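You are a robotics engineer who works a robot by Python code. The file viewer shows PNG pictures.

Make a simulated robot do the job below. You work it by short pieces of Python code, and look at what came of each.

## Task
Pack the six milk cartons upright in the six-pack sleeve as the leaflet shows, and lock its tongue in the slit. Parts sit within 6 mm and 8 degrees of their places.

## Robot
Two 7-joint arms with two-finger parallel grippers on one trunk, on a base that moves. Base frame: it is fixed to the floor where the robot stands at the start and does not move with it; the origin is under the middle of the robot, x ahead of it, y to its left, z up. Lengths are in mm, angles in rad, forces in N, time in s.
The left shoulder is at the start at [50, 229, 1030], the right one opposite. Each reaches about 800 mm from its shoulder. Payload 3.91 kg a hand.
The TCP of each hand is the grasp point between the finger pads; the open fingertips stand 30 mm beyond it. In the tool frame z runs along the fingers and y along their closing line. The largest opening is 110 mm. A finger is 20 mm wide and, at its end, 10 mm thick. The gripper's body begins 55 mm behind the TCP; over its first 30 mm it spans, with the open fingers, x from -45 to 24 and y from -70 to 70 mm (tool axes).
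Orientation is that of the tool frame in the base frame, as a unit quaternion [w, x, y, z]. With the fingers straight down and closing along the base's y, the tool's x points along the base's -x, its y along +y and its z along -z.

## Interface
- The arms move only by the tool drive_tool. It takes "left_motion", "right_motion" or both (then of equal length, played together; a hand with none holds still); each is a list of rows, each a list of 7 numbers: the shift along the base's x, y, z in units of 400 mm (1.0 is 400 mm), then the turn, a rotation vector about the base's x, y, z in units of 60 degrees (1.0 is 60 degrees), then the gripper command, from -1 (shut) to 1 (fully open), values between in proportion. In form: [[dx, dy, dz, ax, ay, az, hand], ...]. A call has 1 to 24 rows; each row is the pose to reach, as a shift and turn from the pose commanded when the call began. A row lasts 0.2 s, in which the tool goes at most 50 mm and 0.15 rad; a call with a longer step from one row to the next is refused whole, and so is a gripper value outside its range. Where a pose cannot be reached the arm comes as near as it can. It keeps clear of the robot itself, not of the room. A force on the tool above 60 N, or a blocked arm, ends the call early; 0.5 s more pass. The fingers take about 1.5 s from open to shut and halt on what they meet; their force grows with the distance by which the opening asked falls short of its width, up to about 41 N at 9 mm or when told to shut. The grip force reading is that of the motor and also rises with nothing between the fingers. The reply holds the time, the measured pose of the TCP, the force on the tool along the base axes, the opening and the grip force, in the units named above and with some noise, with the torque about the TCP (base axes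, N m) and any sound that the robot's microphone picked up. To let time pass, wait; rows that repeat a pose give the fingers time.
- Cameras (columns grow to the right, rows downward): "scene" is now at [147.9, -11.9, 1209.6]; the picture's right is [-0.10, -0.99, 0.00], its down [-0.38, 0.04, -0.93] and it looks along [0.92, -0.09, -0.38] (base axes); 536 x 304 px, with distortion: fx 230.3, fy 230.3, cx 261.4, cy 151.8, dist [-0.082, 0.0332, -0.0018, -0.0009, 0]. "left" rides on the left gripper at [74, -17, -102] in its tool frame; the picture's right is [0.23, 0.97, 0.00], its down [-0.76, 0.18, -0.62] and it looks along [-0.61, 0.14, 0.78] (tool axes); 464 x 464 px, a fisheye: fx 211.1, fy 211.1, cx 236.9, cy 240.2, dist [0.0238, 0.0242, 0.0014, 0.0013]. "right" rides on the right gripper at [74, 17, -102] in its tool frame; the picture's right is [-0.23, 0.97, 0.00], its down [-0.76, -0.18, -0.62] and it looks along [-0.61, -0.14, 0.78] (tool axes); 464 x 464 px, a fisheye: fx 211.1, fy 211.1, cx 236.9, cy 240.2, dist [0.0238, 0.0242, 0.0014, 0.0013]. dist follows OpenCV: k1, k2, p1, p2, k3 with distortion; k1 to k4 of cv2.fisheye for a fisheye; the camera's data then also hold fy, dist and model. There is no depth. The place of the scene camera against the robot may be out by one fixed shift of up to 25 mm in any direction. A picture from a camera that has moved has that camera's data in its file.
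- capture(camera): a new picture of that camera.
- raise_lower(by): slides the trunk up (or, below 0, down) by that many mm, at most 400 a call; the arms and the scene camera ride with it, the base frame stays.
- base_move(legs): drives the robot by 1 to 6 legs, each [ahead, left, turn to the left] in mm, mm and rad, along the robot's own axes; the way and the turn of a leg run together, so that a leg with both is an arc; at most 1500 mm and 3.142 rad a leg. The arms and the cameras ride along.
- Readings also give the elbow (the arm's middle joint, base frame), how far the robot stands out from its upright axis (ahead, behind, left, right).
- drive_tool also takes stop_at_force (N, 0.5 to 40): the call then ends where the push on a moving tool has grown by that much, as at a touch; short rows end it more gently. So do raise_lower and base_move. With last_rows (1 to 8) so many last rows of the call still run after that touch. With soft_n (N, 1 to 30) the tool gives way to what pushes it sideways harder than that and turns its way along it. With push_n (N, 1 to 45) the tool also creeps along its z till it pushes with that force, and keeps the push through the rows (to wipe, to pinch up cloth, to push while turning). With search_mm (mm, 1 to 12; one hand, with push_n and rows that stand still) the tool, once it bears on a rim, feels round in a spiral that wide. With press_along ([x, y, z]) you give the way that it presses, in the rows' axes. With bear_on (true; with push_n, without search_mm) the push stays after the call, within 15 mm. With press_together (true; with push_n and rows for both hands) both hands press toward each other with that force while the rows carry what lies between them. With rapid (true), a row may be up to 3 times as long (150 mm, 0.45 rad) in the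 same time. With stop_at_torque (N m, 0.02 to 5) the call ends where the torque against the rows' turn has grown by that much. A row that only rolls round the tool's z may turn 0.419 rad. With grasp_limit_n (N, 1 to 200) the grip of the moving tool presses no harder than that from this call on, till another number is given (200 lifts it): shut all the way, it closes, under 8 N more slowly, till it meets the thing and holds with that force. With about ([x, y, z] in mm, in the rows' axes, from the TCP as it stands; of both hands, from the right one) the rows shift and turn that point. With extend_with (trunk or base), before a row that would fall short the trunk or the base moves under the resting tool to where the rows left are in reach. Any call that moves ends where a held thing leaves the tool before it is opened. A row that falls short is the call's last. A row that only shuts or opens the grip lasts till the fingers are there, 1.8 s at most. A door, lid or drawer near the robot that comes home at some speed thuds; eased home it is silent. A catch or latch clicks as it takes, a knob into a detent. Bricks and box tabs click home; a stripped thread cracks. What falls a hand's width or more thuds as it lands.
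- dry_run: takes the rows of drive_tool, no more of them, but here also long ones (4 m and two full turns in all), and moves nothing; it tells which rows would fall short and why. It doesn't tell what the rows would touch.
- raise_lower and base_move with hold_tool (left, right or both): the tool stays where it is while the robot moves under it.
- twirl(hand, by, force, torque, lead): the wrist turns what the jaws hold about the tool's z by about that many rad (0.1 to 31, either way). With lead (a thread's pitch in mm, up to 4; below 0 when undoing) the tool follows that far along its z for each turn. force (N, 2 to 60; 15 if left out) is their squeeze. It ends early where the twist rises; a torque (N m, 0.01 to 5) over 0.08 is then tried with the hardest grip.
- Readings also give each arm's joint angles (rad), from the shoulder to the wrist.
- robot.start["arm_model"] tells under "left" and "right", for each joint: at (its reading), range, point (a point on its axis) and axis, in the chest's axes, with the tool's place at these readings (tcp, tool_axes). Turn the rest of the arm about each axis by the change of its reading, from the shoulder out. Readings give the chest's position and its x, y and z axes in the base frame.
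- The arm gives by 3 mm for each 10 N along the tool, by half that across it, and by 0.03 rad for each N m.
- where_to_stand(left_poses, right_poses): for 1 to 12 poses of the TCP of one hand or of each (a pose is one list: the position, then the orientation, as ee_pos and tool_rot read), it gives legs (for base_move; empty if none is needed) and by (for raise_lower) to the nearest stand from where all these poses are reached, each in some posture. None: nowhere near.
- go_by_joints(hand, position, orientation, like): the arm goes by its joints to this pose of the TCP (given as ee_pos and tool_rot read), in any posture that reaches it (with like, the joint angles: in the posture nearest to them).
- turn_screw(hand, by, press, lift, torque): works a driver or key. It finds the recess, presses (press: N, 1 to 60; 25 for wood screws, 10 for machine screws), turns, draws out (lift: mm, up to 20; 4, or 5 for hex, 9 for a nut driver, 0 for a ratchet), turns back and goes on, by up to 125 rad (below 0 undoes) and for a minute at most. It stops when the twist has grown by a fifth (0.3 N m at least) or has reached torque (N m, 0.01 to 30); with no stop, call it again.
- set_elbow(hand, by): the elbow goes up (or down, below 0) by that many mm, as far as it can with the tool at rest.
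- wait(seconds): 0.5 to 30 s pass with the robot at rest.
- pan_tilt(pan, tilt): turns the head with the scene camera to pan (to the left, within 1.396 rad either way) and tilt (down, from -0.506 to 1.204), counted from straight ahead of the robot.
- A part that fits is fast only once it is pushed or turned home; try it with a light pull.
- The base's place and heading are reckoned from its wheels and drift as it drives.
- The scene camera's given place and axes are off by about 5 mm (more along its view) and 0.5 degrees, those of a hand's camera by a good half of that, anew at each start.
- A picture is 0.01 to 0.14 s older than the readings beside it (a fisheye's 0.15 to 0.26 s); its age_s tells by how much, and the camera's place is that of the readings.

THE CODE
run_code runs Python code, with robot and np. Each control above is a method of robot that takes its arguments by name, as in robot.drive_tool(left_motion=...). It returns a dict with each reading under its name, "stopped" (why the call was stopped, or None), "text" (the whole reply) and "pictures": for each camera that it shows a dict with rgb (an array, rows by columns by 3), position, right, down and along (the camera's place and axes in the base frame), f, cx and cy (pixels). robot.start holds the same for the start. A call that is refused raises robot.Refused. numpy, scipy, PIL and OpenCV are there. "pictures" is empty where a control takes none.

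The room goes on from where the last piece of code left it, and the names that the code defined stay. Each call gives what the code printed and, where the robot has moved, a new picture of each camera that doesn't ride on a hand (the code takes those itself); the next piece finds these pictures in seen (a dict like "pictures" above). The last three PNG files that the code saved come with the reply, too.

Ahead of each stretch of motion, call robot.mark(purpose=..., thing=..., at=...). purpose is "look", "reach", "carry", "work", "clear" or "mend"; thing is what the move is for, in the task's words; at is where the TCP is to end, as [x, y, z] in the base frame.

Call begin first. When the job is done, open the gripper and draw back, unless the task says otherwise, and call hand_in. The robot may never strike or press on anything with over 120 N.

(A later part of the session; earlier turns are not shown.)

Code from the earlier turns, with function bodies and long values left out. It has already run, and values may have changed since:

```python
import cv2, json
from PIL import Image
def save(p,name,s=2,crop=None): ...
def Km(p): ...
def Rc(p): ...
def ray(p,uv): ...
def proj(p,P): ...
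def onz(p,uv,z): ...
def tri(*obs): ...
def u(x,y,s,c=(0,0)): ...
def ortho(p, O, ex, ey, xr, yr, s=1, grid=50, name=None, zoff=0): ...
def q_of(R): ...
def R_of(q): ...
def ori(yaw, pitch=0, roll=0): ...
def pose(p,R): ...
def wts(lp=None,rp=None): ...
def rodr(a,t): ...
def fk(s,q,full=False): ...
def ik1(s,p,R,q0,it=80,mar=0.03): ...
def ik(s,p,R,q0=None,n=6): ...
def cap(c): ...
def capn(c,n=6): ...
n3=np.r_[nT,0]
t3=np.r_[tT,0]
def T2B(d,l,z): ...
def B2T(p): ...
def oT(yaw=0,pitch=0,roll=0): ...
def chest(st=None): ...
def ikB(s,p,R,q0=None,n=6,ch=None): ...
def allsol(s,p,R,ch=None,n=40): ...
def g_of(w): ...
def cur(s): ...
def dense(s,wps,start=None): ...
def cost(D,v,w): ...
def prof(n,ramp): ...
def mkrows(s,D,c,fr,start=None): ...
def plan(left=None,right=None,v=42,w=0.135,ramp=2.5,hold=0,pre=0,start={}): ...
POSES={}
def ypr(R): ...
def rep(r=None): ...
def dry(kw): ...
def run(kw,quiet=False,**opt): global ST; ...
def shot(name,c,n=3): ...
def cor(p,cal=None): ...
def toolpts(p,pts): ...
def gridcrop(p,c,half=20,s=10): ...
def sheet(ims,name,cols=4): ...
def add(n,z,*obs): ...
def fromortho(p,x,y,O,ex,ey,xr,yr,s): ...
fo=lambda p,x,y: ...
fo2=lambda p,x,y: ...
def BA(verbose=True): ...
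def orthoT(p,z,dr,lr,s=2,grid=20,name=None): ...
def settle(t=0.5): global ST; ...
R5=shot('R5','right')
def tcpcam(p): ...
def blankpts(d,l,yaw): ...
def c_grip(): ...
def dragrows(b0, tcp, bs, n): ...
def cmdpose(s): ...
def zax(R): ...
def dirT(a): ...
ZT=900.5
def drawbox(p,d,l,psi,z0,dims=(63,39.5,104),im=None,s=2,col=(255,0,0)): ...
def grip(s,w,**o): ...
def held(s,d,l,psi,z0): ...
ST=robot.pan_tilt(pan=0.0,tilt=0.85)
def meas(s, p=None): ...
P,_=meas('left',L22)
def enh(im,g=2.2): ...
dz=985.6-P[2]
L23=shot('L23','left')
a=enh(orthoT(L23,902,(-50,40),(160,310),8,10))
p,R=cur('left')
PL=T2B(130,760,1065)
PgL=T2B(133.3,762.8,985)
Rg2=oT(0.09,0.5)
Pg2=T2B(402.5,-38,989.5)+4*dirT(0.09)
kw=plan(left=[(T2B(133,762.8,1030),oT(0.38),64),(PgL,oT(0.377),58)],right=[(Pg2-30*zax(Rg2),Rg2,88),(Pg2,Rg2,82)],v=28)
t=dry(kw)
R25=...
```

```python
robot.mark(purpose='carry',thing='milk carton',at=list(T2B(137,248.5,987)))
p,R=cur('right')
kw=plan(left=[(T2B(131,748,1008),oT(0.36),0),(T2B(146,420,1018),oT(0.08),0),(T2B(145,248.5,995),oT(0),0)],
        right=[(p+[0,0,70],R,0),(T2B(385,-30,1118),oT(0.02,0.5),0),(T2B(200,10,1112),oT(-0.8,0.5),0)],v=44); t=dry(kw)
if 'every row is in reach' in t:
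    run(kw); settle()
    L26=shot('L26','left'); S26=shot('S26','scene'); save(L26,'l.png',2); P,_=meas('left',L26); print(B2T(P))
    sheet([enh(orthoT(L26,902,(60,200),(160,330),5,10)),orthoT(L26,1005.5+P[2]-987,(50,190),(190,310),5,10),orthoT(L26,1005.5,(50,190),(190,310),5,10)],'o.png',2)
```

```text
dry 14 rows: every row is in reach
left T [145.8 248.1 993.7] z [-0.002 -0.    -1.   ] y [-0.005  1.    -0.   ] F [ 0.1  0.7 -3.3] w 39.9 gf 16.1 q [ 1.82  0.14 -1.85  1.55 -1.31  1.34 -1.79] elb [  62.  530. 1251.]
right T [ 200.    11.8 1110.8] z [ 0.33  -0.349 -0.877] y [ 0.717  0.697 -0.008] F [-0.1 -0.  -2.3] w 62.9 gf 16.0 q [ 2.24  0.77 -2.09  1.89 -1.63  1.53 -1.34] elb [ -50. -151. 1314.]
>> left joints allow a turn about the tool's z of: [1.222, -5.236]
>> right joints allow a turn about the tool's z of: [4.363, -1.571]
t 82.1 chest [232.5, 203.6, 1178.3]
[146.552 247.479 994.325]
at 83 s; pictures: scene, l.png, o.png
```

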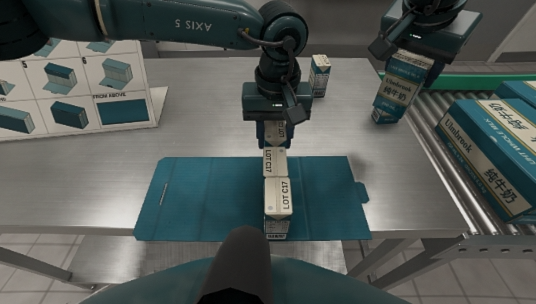

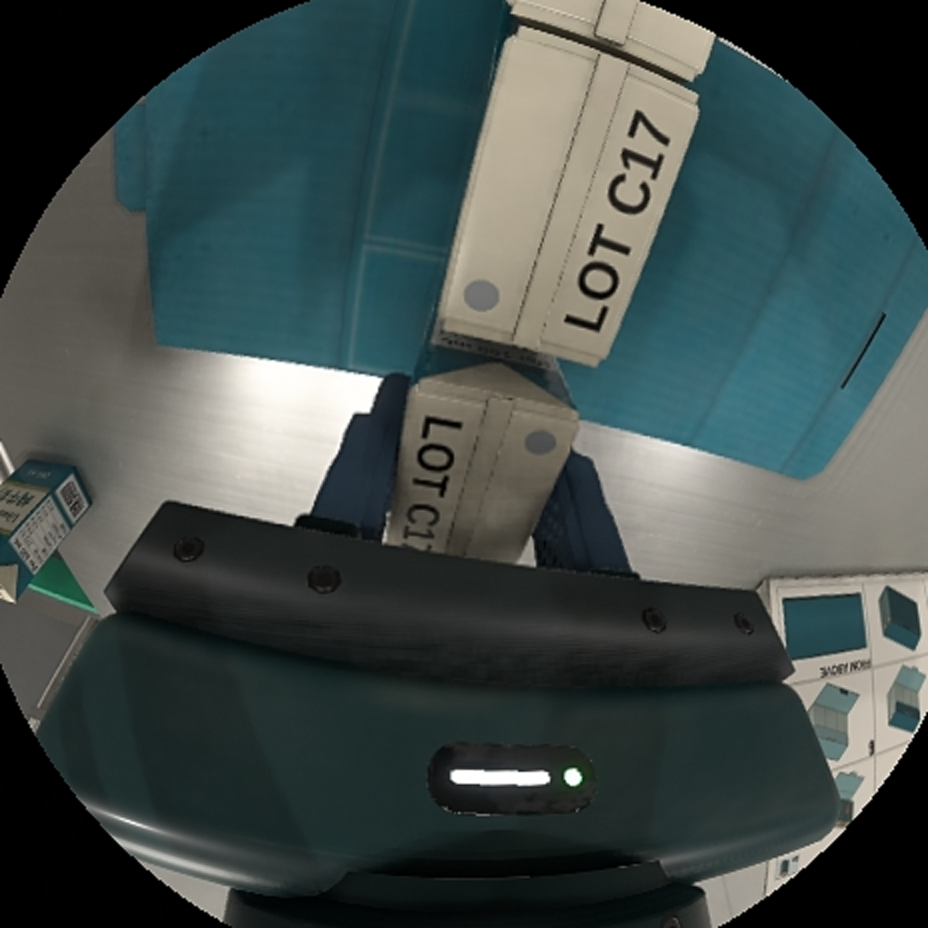

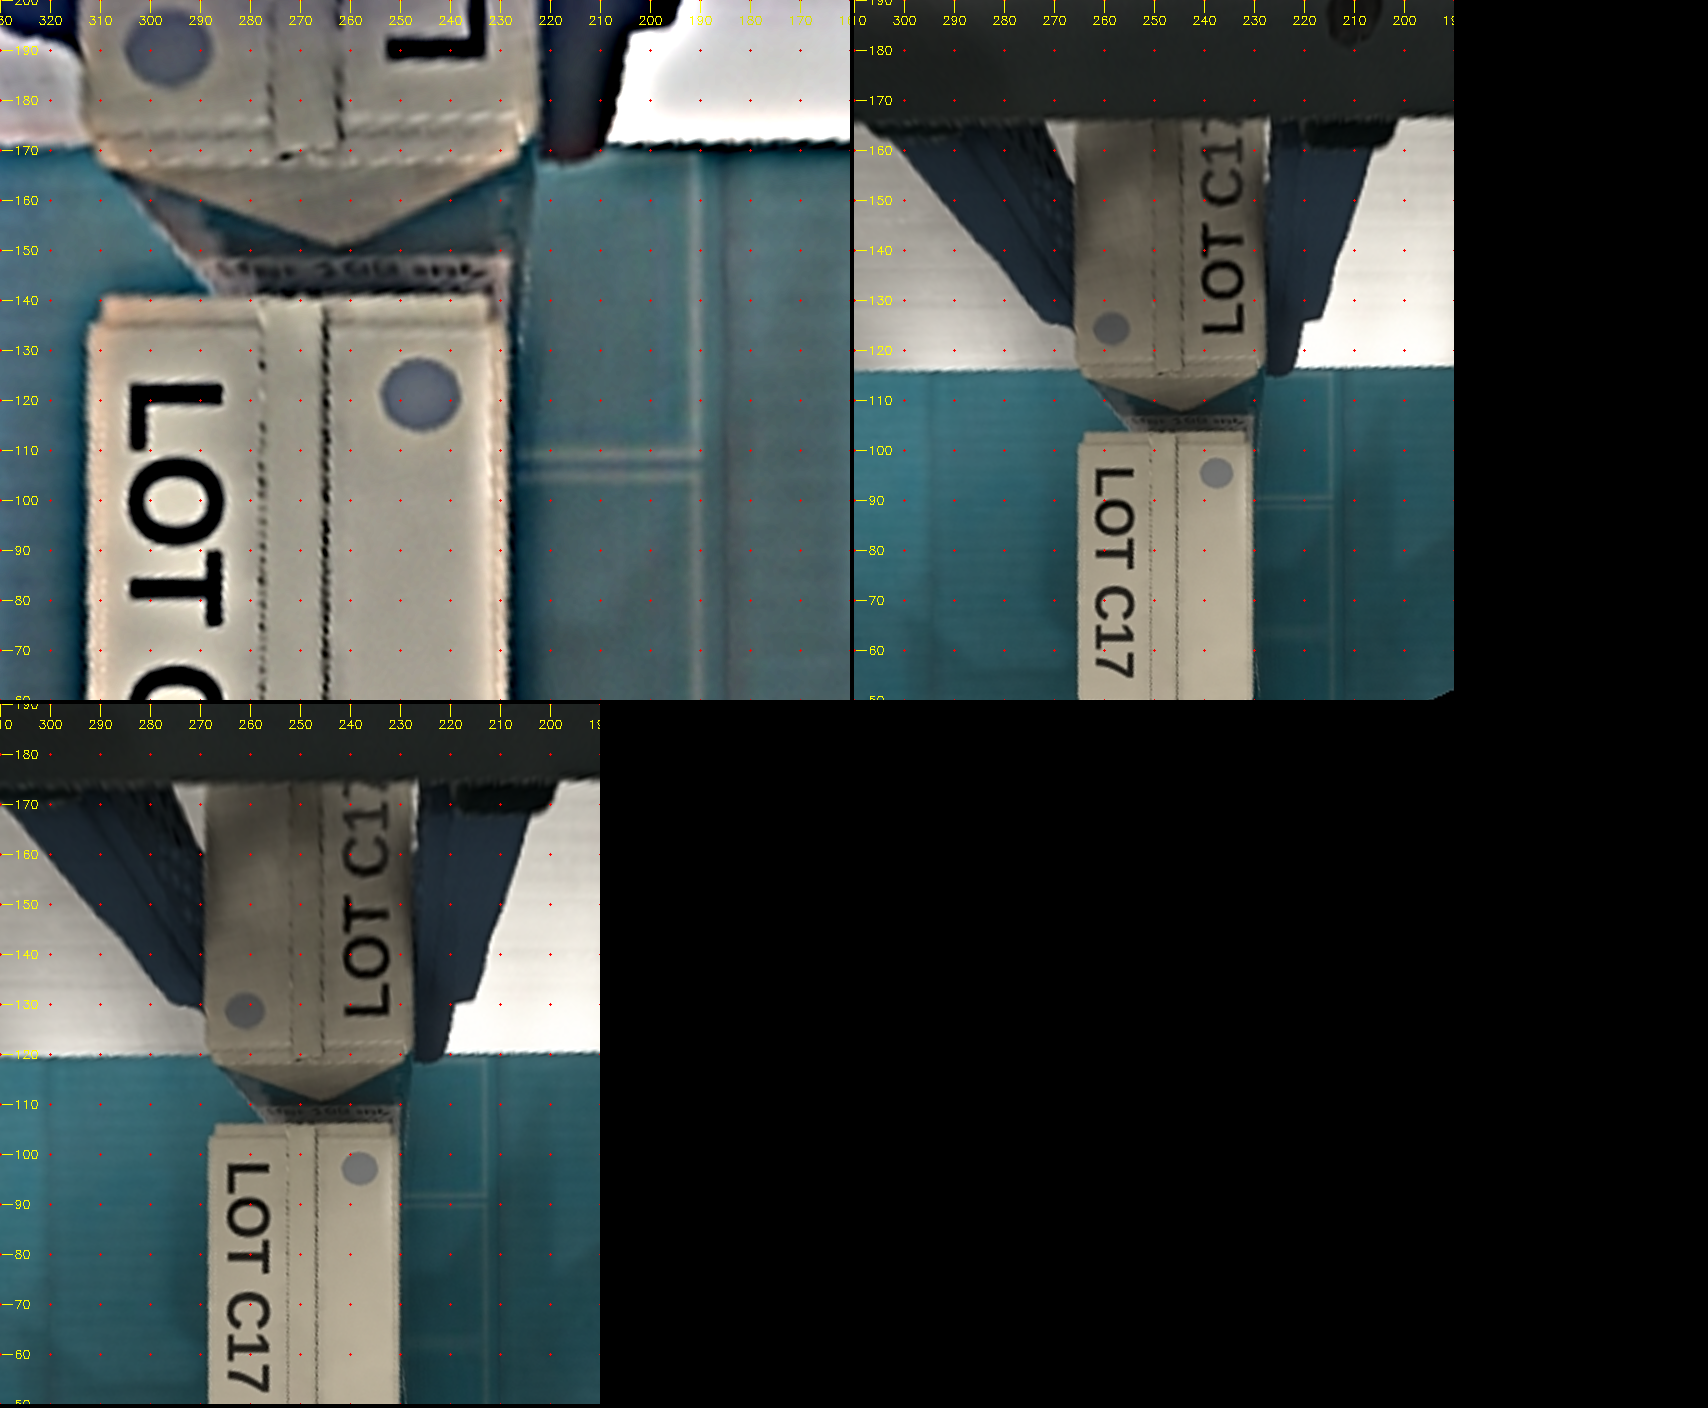

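```python
p,R=cur('left'); dz=986.7-P[2]
run(plan(left=[(p-5.5*n3+2.0*t3+[0,0,dz+3],oT(0),0),(p-7.8*n3+2.0*t3+[0,0,dz],oT(0),0)],v=4.5,hold=2))
L27=shot('L27','left'); sheet([enh(orthoT(L27,902,(60,200),(160,330),5,10)),orthoT(L27,1005.5,(20,160),(190,310),5,10)],'o.png',2)
```

```text
left T [136.4 250.5 988.1] z [ 0.002  0.    -1.   ] y [0.001 1.    0.   ] F [ 0.2  0.5 -2.4] w 39.9 gf 16.8 q [ 1.81  0.15 -1.86  1.6  -1.33  1.32 -1.76] elb [  62.  533. 1247.]
right T [ 200.2   11.4 1110.6] z [ 0.33  -0.349 -0.877] y [ 0.716  0.698 -0.009] F [ 0.  -0.1 -2.2] w 62.9 gf 16.0 q [ 2.24  0.77 -2.09  1.89 -1.63  1.53 -1.34] elb [ -50. -151. 1314.]
>> left joints allow a turn about the tool's z of: [1.222, -5.236]
t 84.0 chest [232.5, 203.6, 1178.3]
at 84 s; pictures: scene, o.png
```

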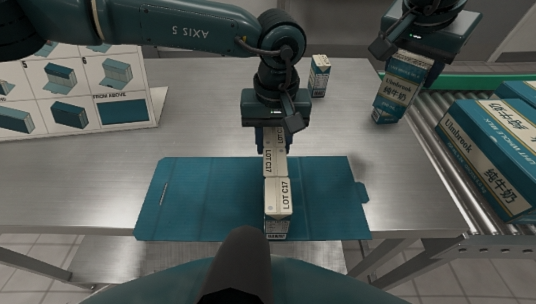

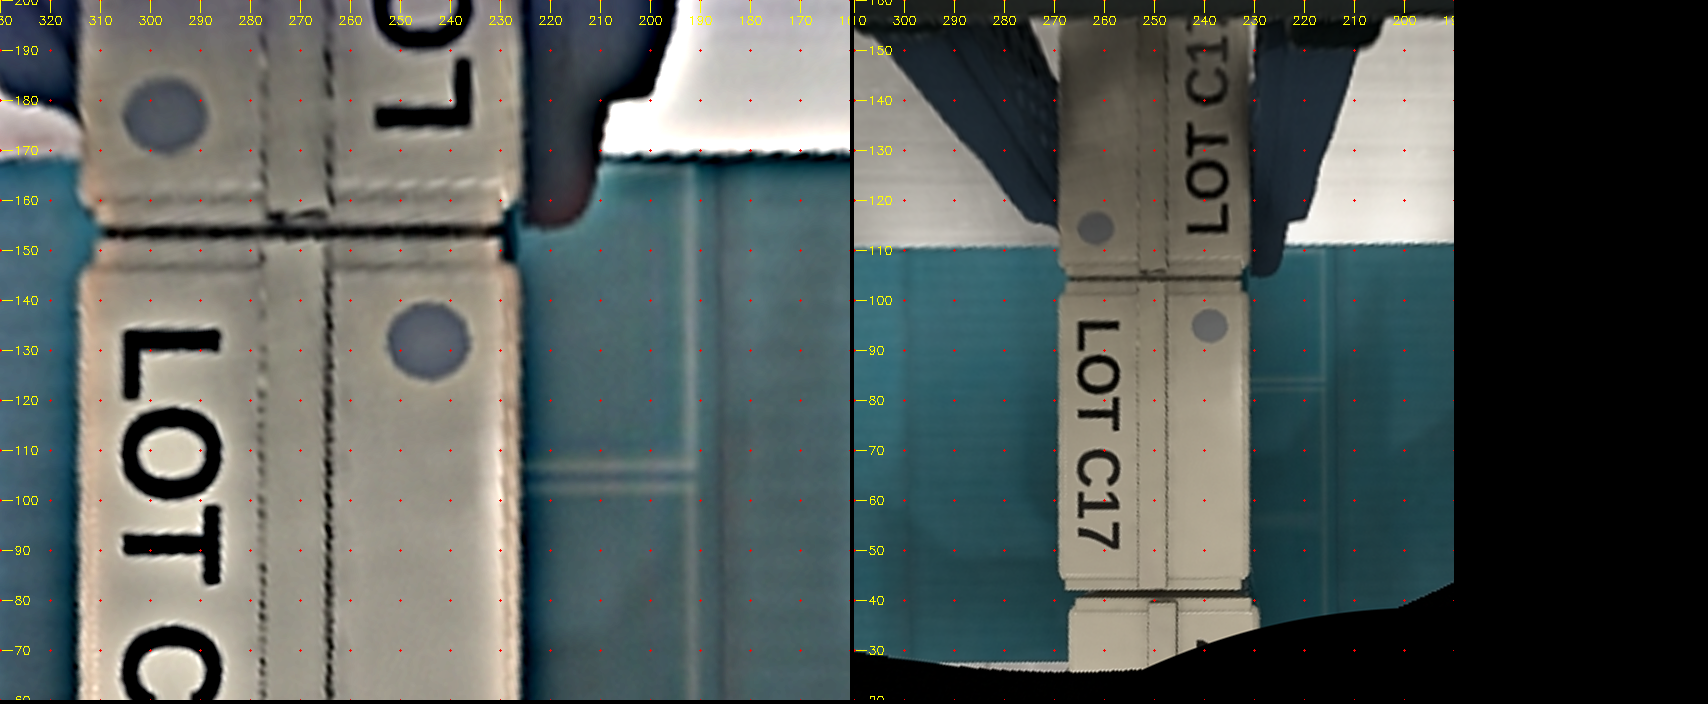

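```python
p,R=cur('left')
robot.mark(purpose='clear',thing='milk carton',at=list(p+[0,0,65]))
run(dict(left_motion=[[0,0,-1.0/400,0,0,0,g_of(58)]]),quiet=True); print(ST['left_width'],ST['left_contact_force'])
p,R=cur('left')
robot.mark(purpose='carry',thing='milk carton',at=list(T2B(74,204,992)))
kw=plan(left=[(p+[0,0,58],R,58),(T2B(130,400,1075),oT(-0.05,0.1),50),(T2B(110,560,1075),oT(-0.1,0.3),44)],
        right=[(T2B(140,50,1075),oT(-1.2,0.5),0),(T2B(80,140,1020),oT(-1.54,0.5),0),(T2B(74,195,1001),oT(-1.571,0.5),0)],v=30,w=0.09); t=dry(kw)
for a,b in zip(POSES['left'],POSES['right']): print(B2T(a[0]).round(),B2T(b[0]).round())
```

```text
58.0 [0.8, -0.8, 0.3]
dry 15 rows: every row is in reach
[139. 250. 996.] [ 197.   12. 1109.]
[ 139.  250. 1017.] [ 189.   15. 1106.]
[ 139.  250. 1045.] [ 179.   20. 1100.]
[ 138.  274. 1060.] [ 168.   27. 1094.]
[ 136.  302. 1066.] [ 156.   36. 1086.]
[ 135.  330. 1070.] [ 145.   46. 1078.]
[ 133.  359. 1073.] [ 132.   57. 1069.]
[ 131.  388. 1075.] [ 119.   71. 1060.]
[ 129.  416. 1075.] [ 106.   87. 1049.]
[ 126.  445. 1075.] [  94.  105. 1038.]
[ 122.  473. 1075.] [  84.  125. 1027.]
[ 119.  502. 1075.] [  79.  147. 1017.]
[ 115.  530. 1075.] [  75.  170. 1008.]
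[ 111.  551. 1075.] [  74.  187. 1003.]
[ 110.  560. 1075.] [  74.  195. 1001.]
at 85 s; pictures: scene
```

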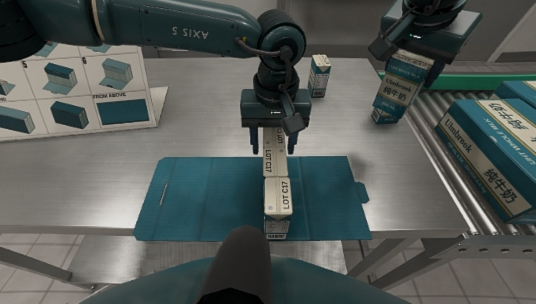

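```python
run(kw); settle()
R28=shot('R28','right'); S28=shot('S28','scene'); save(R28,'r.png',2); P,_=meas('right',R28); print(B2T(P))
zt=1005.5+P[2]-992.3
sheet([orthoT(R28,zt,(10,140),(160,290),5,10),orthoT(R28,1005.5,(10,140),(160,290),5,10),orthoT(S28,zt,(-30,180),(160,300),3.5,10),orthoT(S28,902+P[2]-992.3,(-30,180),(160,300),3.5,10)],'o.png',2)
```

```text
left T [ 110.3  558.5 1075.7] z [ 0.297 -0.036 -0.954] y [ 0.096  0.995 -0.008] F [-0.8  1.1  0.2] w 43.9 gf 0.0 q [ 2.08  1.27 -1.84  2.22 -1.54  1.45 -2.29] elb [-140.  797. 1229.]
right T [  73.  195. 1003.] z [ 0.004 -0.477 -0.879] y [ 1.    -0.001  0.005] F [-0.3  1.3 -2.6] w 62.9 gf 16.7 q [ 1.99  0.17 -2.02  1.88 -1.27  1.62 -0.02] elb [  42.   14. 1295.]
>> left joints allow a turn about the tool's z of: [0.698, -5.236]
>> right joints allow a turn about the tool's z of: [3.491, -2.967]
t 88.3 chest [233.0, 204.3, 1176.2]
[  73.524  194.577 1002.491]
at 89 s; pictures: scene, r.png, o.png
```

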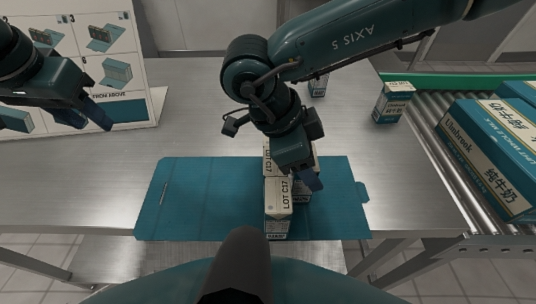

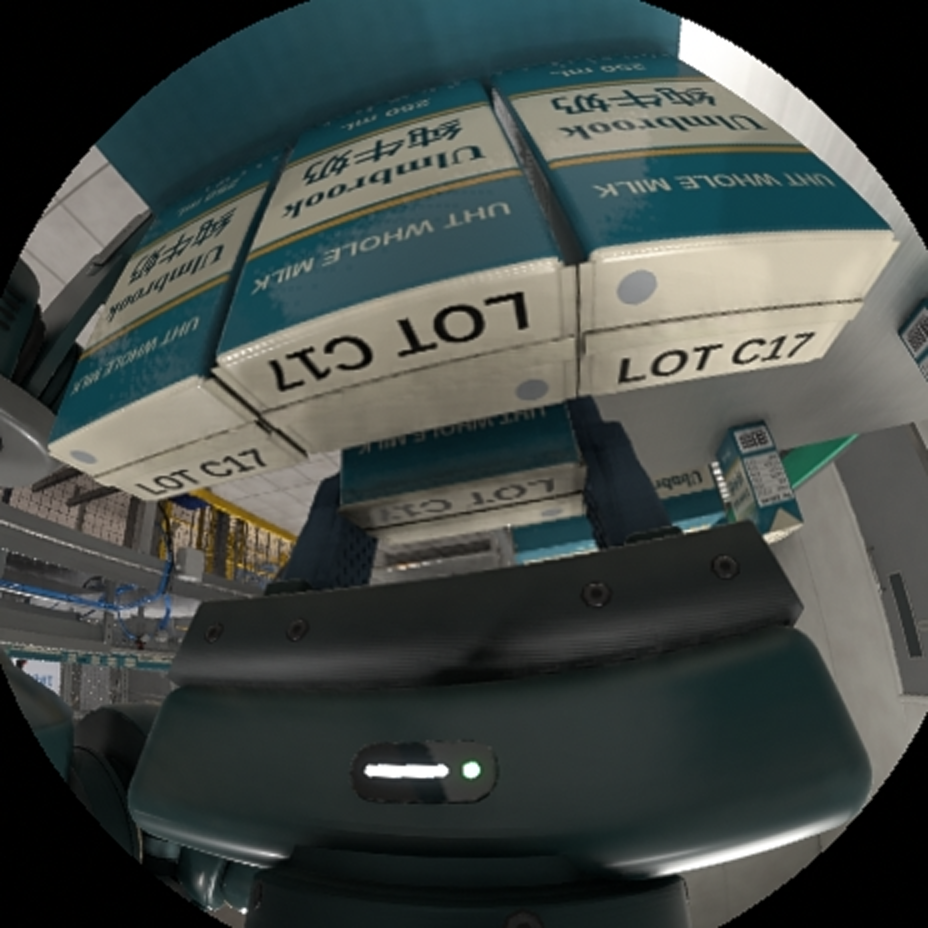

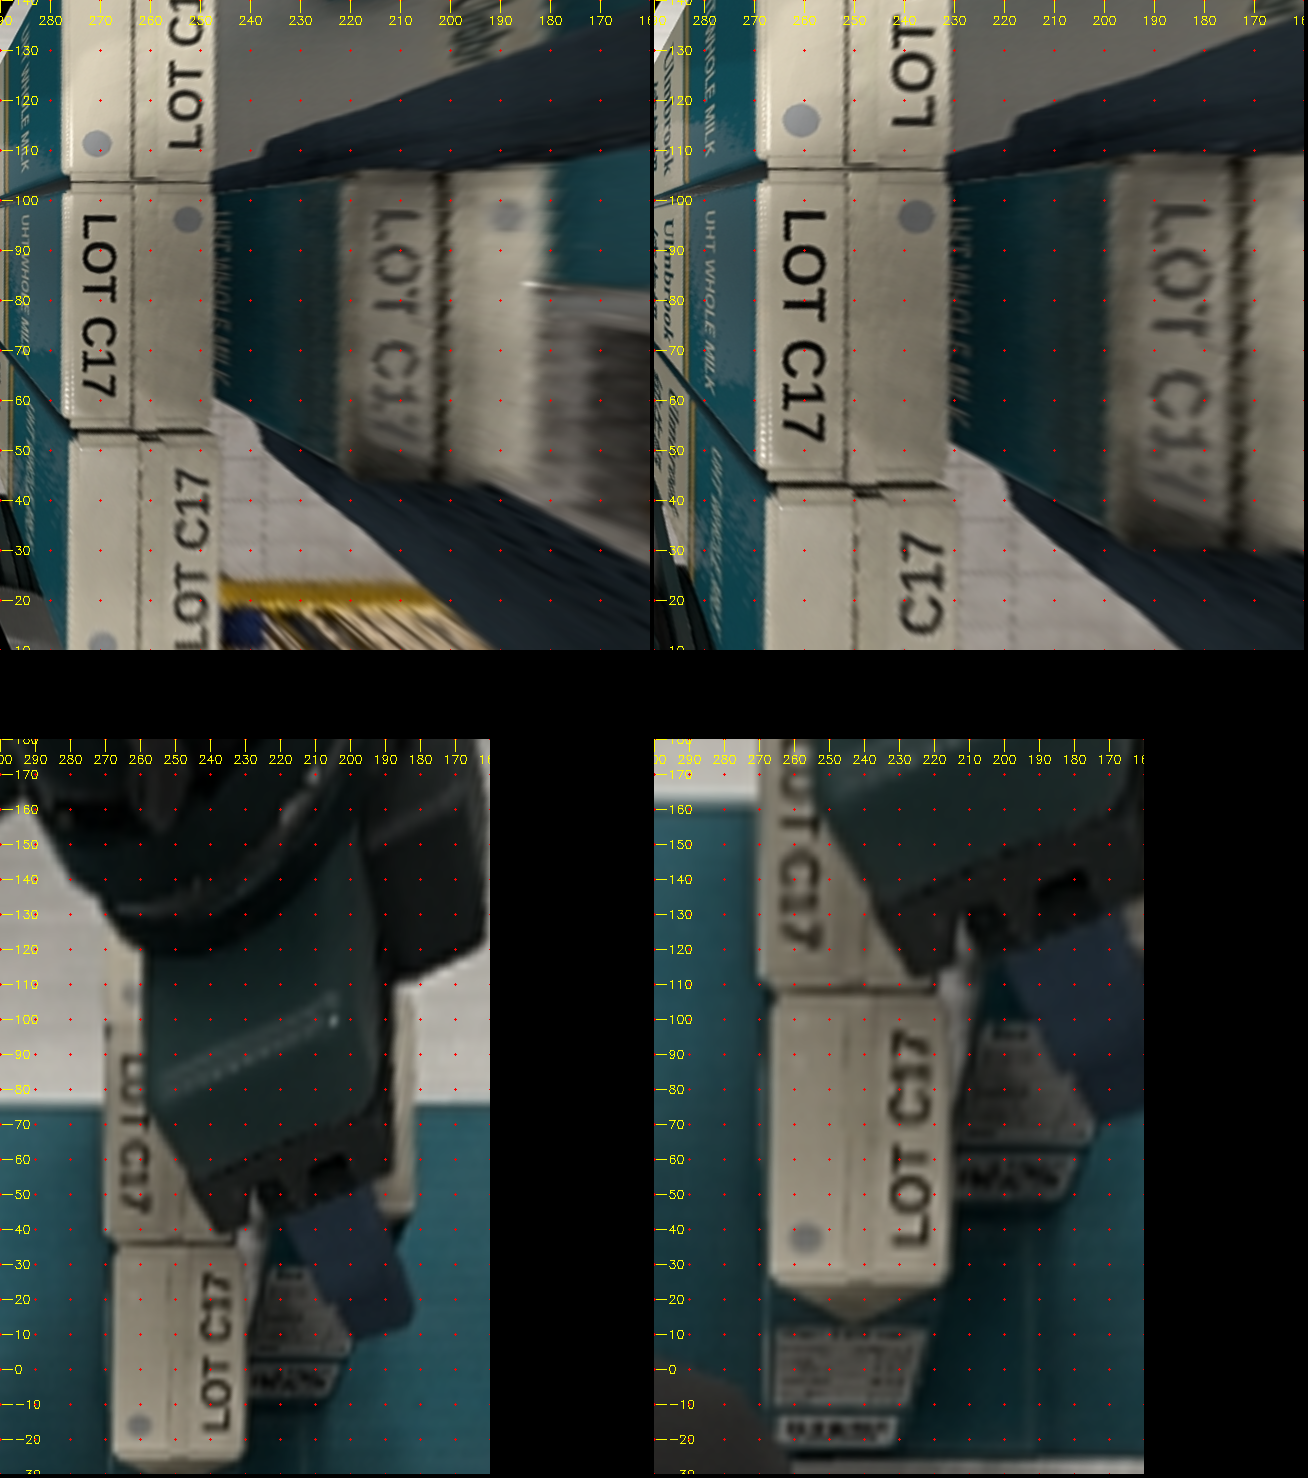

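```python
p,R=cur('right'); dz=992.3-P[2]
run(plan(right=[(p+6.5*t3+[0,0,dz+3.5],R,0),(p+9.0*t3+[0,0,dz],R,0)],v=4.5,hold=2))
R29=shot('R29','right'); S29=shot('S29','scene')
sheet([orthoT(R29,1005.5,(10,140),(160,290),5,10),orthoT(S29,1005.5,(-30,180),(160,300),3.5,10),orthoT(S29,902,(-30,180),(160,300),3.5,10)],'o.png',3)
```

```text
left T [ 110.4  558.4 1075.7] z [ 0.297 -0.036 -0.954] y [ 0.096  0.995 -0.008] F [ 0.4 -0.  -0.6] w 43.9 gf 0.0 q [ 2.08  1.26 -1.84  2.22 -1.54  1.45 -2.29] elb [-140.  797. 1229.]
right T [ 72.5 202.3 991.6] z [ 0.002 -0.482 -0.876] y [ 1.    -0.001  0.003] F [ 0.7 -1.4 -0.2] w 62.9 gf 16.3 q [ 1.96  0.13 -2.02  1.85 -1.28  1.61 -0.01] elb [  45.   25. 1289.]
>> right joints allow a turn about the tool's z of: [3.316, -2.967]
t 90.3 chest [232.9, 204.3, 1176.3]
at 90 s; pictures: scene, o.png
```

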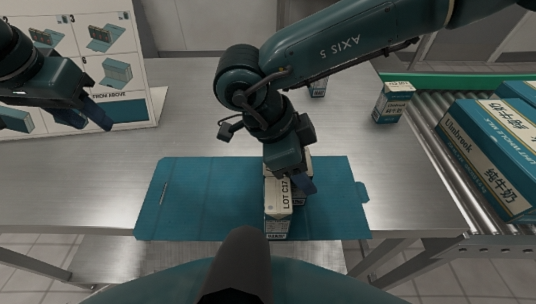

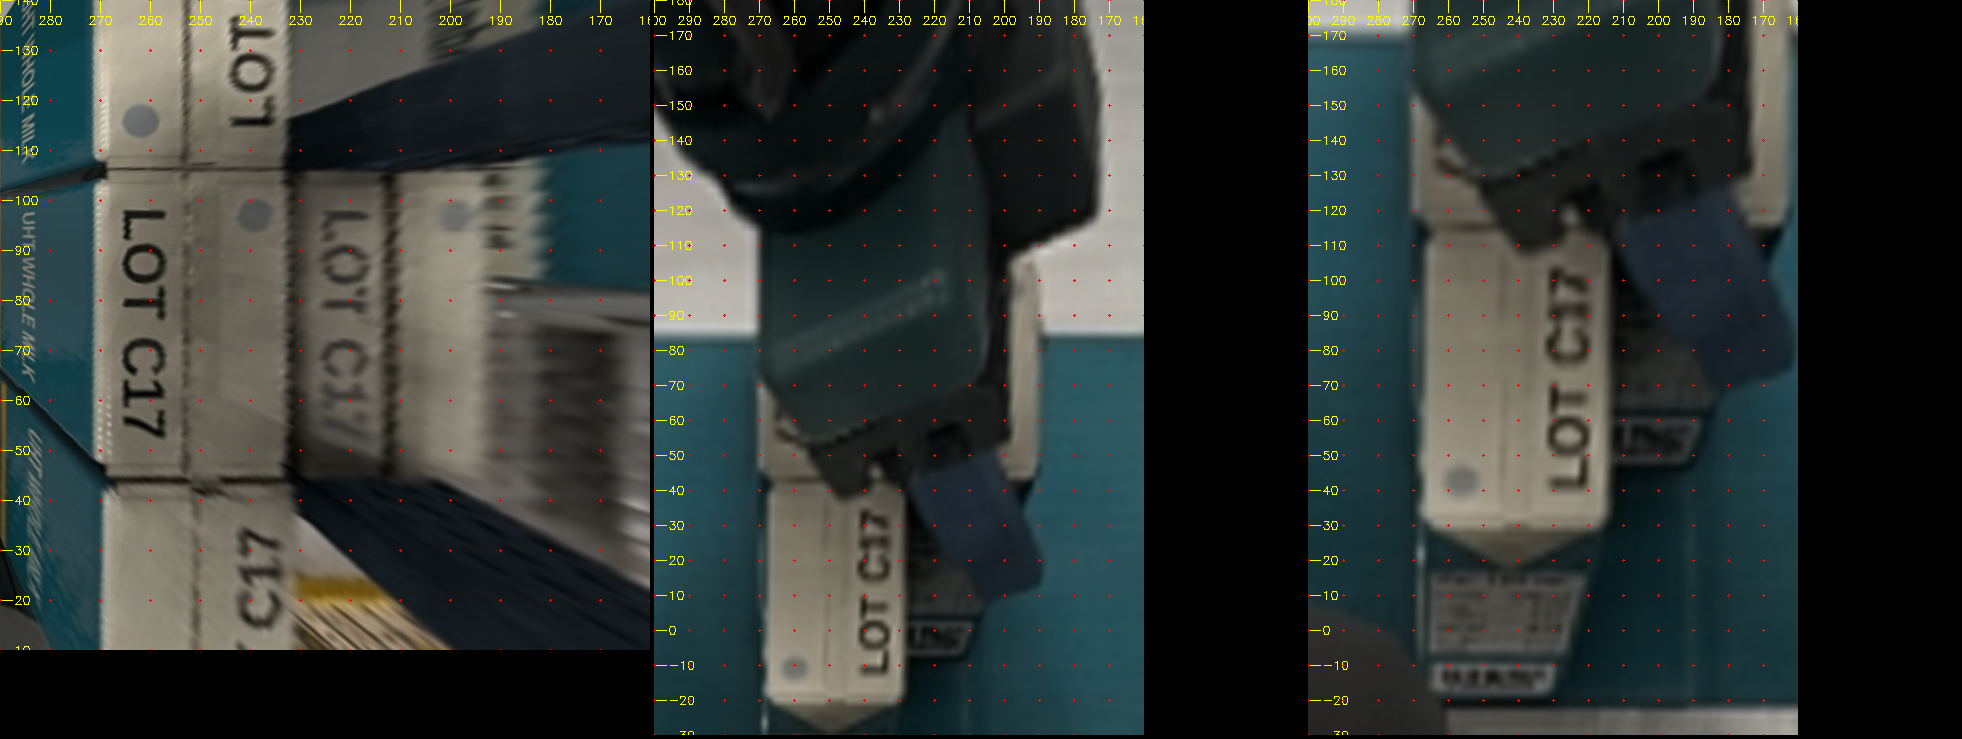

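```python
rep(); S30=shot('S30','scene'); L30=shot('L30','left'); save(S30,'s.png',7,(220,130,340,250)); save(L30,'l.png',2)
Image.fromarray(drawbox(R25,431,112,0.07,ZT,dims=(63,40,103.5),s=2)).save('r.png')
```

```text
left T [ 110.4  558.4 1075.7] z [ 0.297 -0.036 -0.954] y [ 0.096  0.995 -0.008] F [ 0.4 -0.  -0.6] w 43.9 gf 0.0 q [ 2.08  1.26 -1.84  2.22 -1.54  1.45 -2.29] elb [-140.  797. 1229.]
right T [ 72.5 202.3 991.6] z [ 0.002 -0.482 -0.876] y [ 1.    -0.001  0.003] F [ 0.7 -1.4 -0.2] w 62.9 gf 16.3 q [ 1.96  0.13 -2.02  1.85 -1.28  1.61 -0.01] elb [  45.   25. 1289.]
>> right joints allow a turn about the tool's z of: [3.316, -2.967]
t 90.3 chest [232.9, 204.3, 1176.3]
at 90 s; pictures: s.png, l.png, r.png
```

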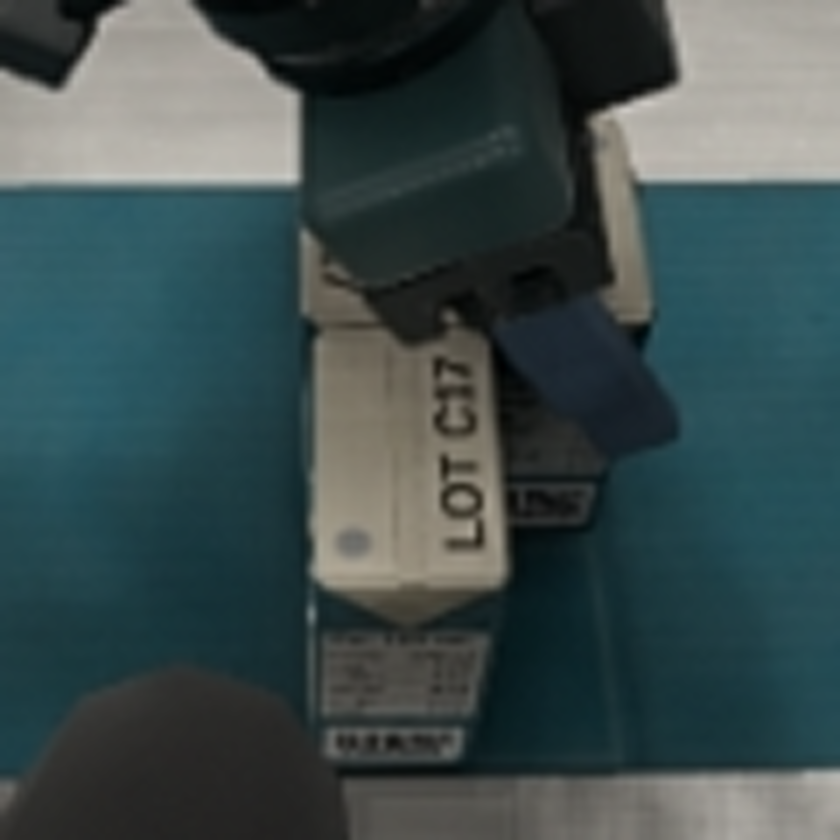

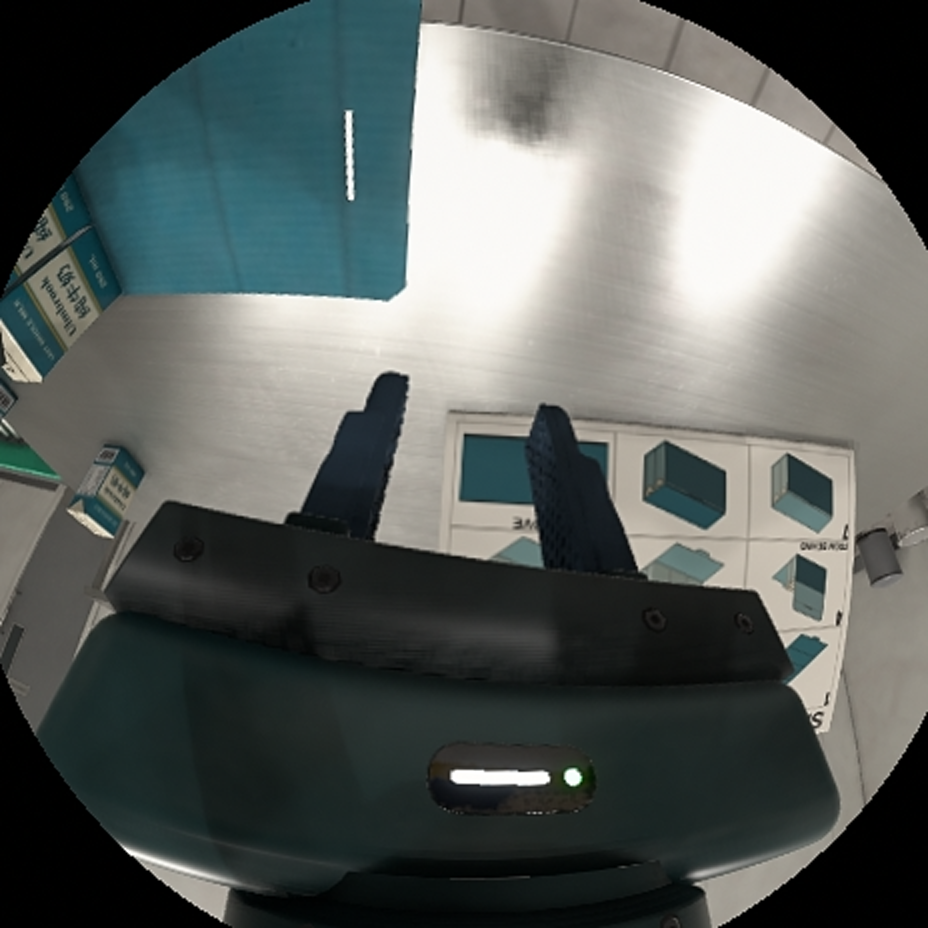

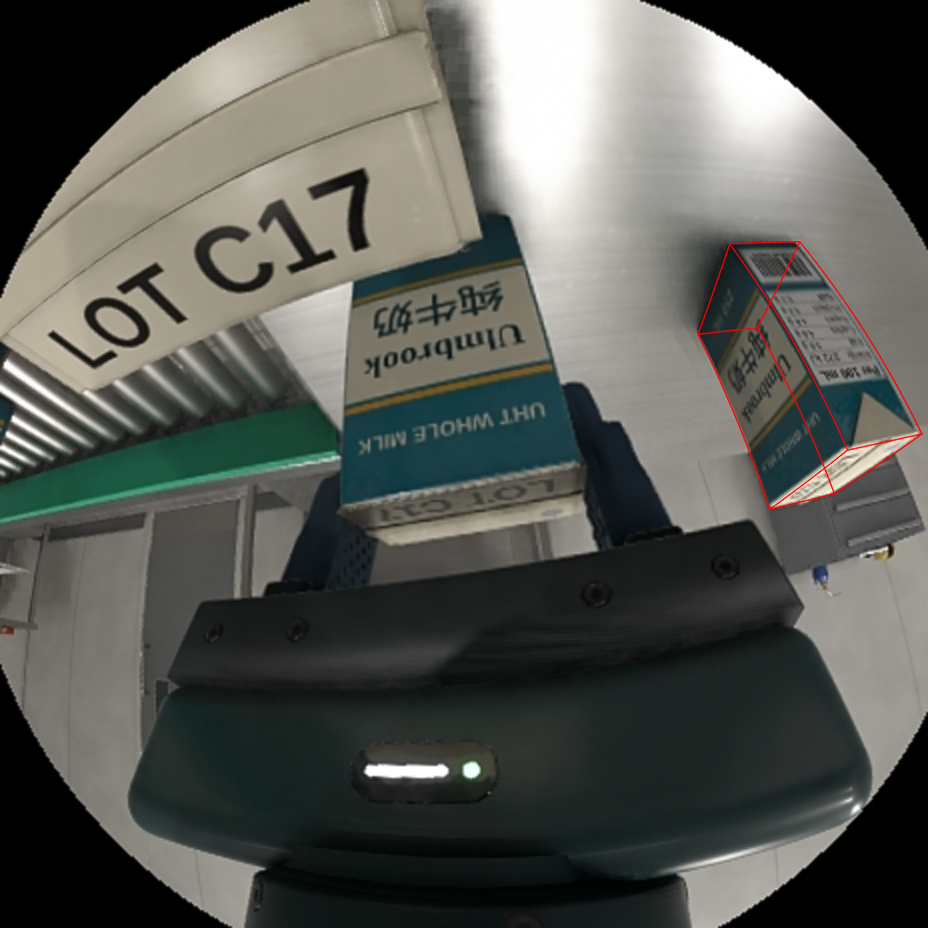

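```python
c=cor(R5); Pt,Rt=np.array(R5['st']['right_ee_pos']),R_of(R5['st']['right_tool_rot']); Pt=R5['position']-Rt.apply([73.3,17.3,-102.3])
for uv in ((338,203.5),(346,204),(324,185),(141,240),(132,245.5)):
    o=Rt.inv().apply(c['position']-Pt); d=Rt.inv().apply(ray(c,uv)); print(uv,(o+d*(10-o[0])/d[0]).round(1))
p,R=cur('right')
robot.mark(purpose='clear',thing='milk carton',at=list(p+[0,0,60]))
run(dict(right_motion=[[0,0,0,0,0,0,g_of(78)]]),quiet=True); print(ST['right_width'],ST['right_contact_force'])
p,R=cur('right')
Rg3=oT(0.07,0.5); Pg3=T2B(431,112,1007)-8*dirT(0.07); Ppre3=Pg3-55*zax(Rg3)
robot.mark(purpose='reach',thing='milk carton',at=list(Pg3))
kw=plan(right=[(p-4*t3+[0,0,52],R,78),(T2B(240,150,1075),oT(-0.7,0.5),72),(Ppre3,Rg3,66)]); t=dry(kw)
if 'every row is in reach' in t:
    run(kw); settle()
    R31=shot('R31','right'); S31=shot('S31','scene')
    sheet([drawbox(R31,431,112,0.07,ZT,dims=(63,40,103.5),s=1.6),orthoT(R31,1003.5,(380,490),(60,170),6,10)],'r.png',2); orthoT(S31,1005.5,(-40,190),(160,300),4,10,'o.png')
```

```text
(338, 203.5) [10.  65.2  2. ]
(346, 204) [10.  69.5  0.1]
(324, 185) [10.  65.8 28.1]
(141, 240) [ 10.  -61.2   4.6]
(132, 245.5) [ 10.  -67.    0.4]
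77.9 [-0.1, 0.9, 0.3]
dry 16 rows: every row is in reach
left T [ 110.3  558.5 1075.7] z [ 0.297 -0.036 -0.954] y [ 0.096  0.995 -0.008] F [-0.3  0.7 -0.2] w 43.9 gf 0.1 q [ 2.08  1.27 -1.85  2.22 -1.55  1.44 -2.29] elb [-140.  795. 1228.]
right T [ 397.5  110.7 1055.3] z [ 0.48   0.037 -0.876] y [-0.065  0.998  0.006] F [-0.2  0.8 -0.5] w 66.5 gf 0.0 q [ 1.79  0.38 -1.86  1.03 -1.57  1.07 -2.52] elb [  51.  -50. 1239.]
>> right joints allow a turn about the tool's z of: [5.411, -0.349]
t 94.9 chest [231.9, 204.4, 1178.9]
at 95 s; pictures: scene, r.png, o.png
```

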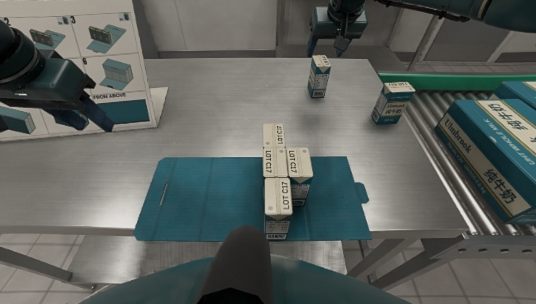

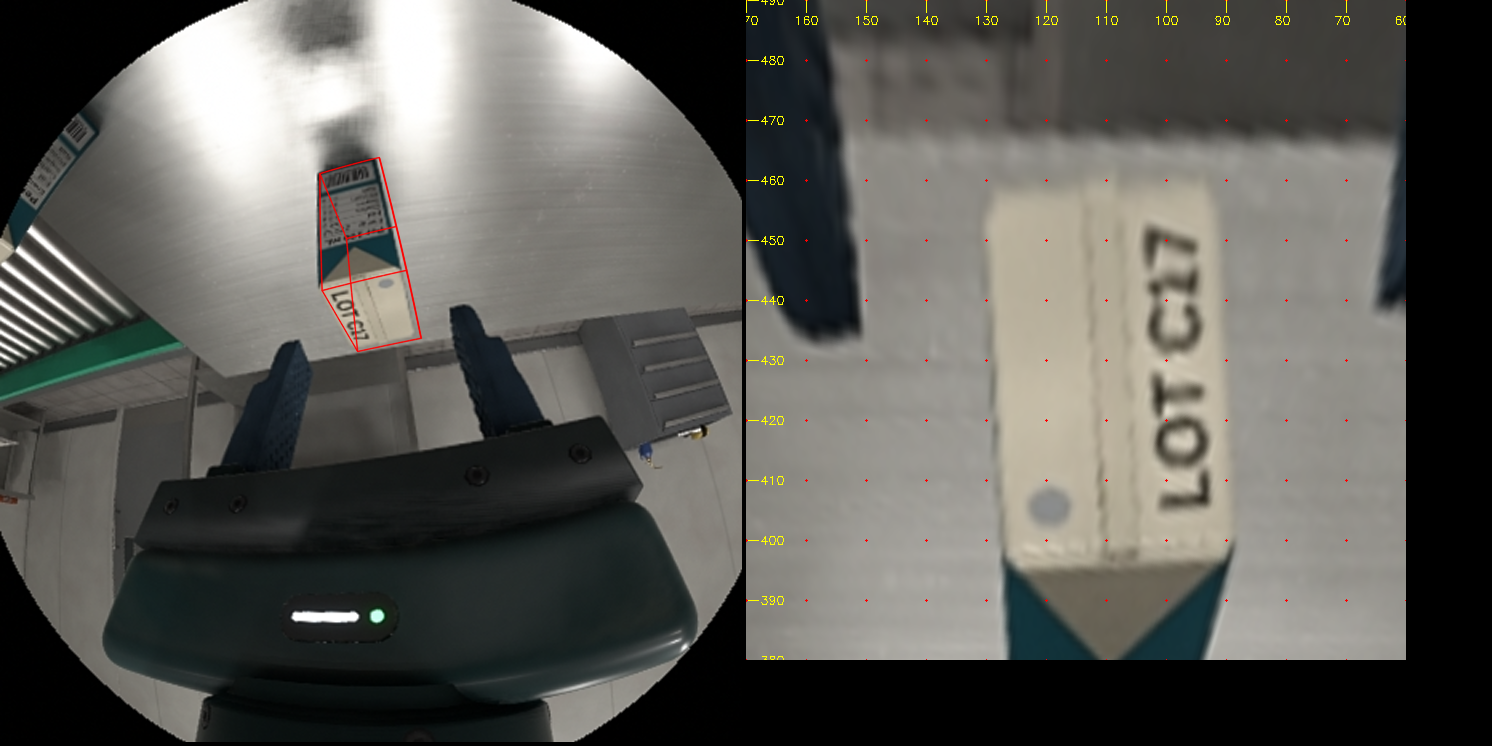

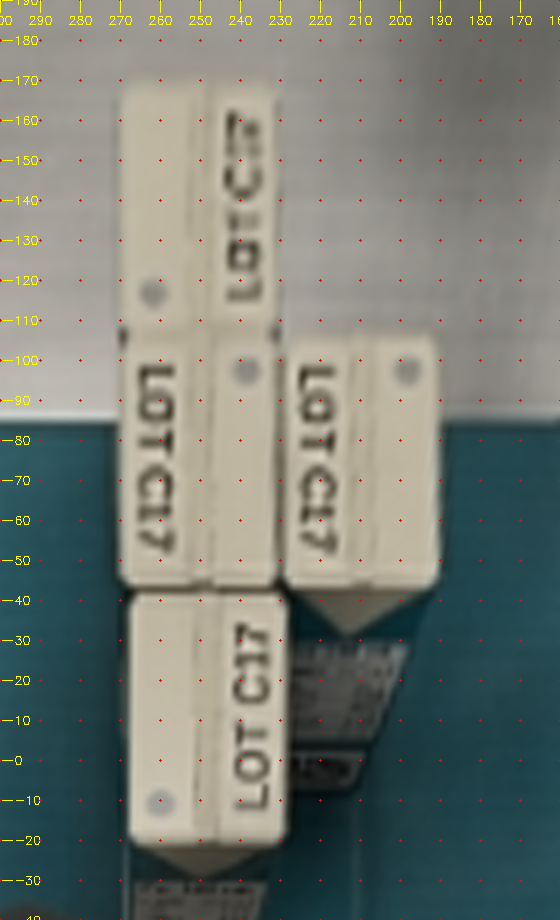

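```python
Rg3=oT(0.06,0.5); Pg3=T2B(429,109.5,1010.5)-9*dirT(0.06)
run(plan(right=[(Pg3-22*zax(Rg3),Rg3,62),(Pg3,Rg3,56)],v=22),quiet=True)
grip('right',0,grasp_limit_n=18)
R32=shot('R32','right'); PR3,_=meas('right',R32); print(B2T(PR3))
if 36<ST['right_width']<43:
    p,R=cur('right')
    robot.mark(purpose='carry',thing='milk carton',at=list(T2B(129,194,1012)))
    kw=plan(right=[(p+[0,0,24]-12*n3,R,0),(T2B(230,160,1042),oT(0.02,0.5),0),(T2B(139,190,1021),oT(0,0.5),0)],v=36); t=dry(kw)
    if 'every row is in reach' in t:
        run(kw); settle()
        R33=shot('R33','right'); S33=shot('S33','scene'); P,_=meas('right',R33); print(B2T(P)); zt=1004+P[2]-PR3[2]
        save(R33,'r.png',2); sheet([orthoT(R33,zt,(50,190),(150,290),5,10),orthoT(R33,1005.5,(50,190),(150,290),5,10)],'o.png',2)
```

```text
left T [ 110.3  558.6 1075.7] z [ 0.297 -0.036 -0.954] y [ 0.096  0.995 -0.008] F [ 0.1 -0.4  0.6] w 43.9 gf 0.0 q [ 2.08  1.27 -1.85  2.22 -1.55  1.44 -2.29] elb [-140.  795. 1228.]
right T [ 421.5  109.1 1011.5] z [ 0.48   0.031 -0.877] y [-0.065  0.998 -0.   ] F [-0.2  1.1 -0.2] w 39.9 gf 15.4 q [ 1.68  0.3  -1.86  0.85 -1.57  1.01 -2.61] elb [  63.  -27. 1207.]
>> right joints allow a turn about the tool's z of: [5.585, -0.349]
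t 98.5 chest [232.0, 204.5, 1178.9]
[ 420.916  108.826 1011.233]
dry 11 rows: every row is in reach
left T [ 110.5  558.6 1075.8] z [ 0.297 -0.036 -0.954] y [ 0.096  0.995 -0.008] F [-0.4 -0.2 -0.2] w 43.9 gf 0.1 q [ 2.08  1.26 -1.85  2.22 -1.54  1.45 -2.29] elb [-141.  795. 1229.]
right T [ 140.4  188.5 1020. ] z [ 0.477 -0.003 -0.879] y [ 0.     1.    -0.003] F [ 0.1  0.6 -2.4] w 39.9 gf 15.8 q [ 2.    0.53 -1.97  2.17 -1.88  1.25 -1.44] elb [  18.  -93. 1285.]
>> right joints allow a turn about the tool's z of: [4.887, -1.571]
t 101.2 chest [232.8, 204.0, 1178.1]
[ 139.299  189.101 1020.139]
at 102 s; pictures: scene, r.png, o.png
```

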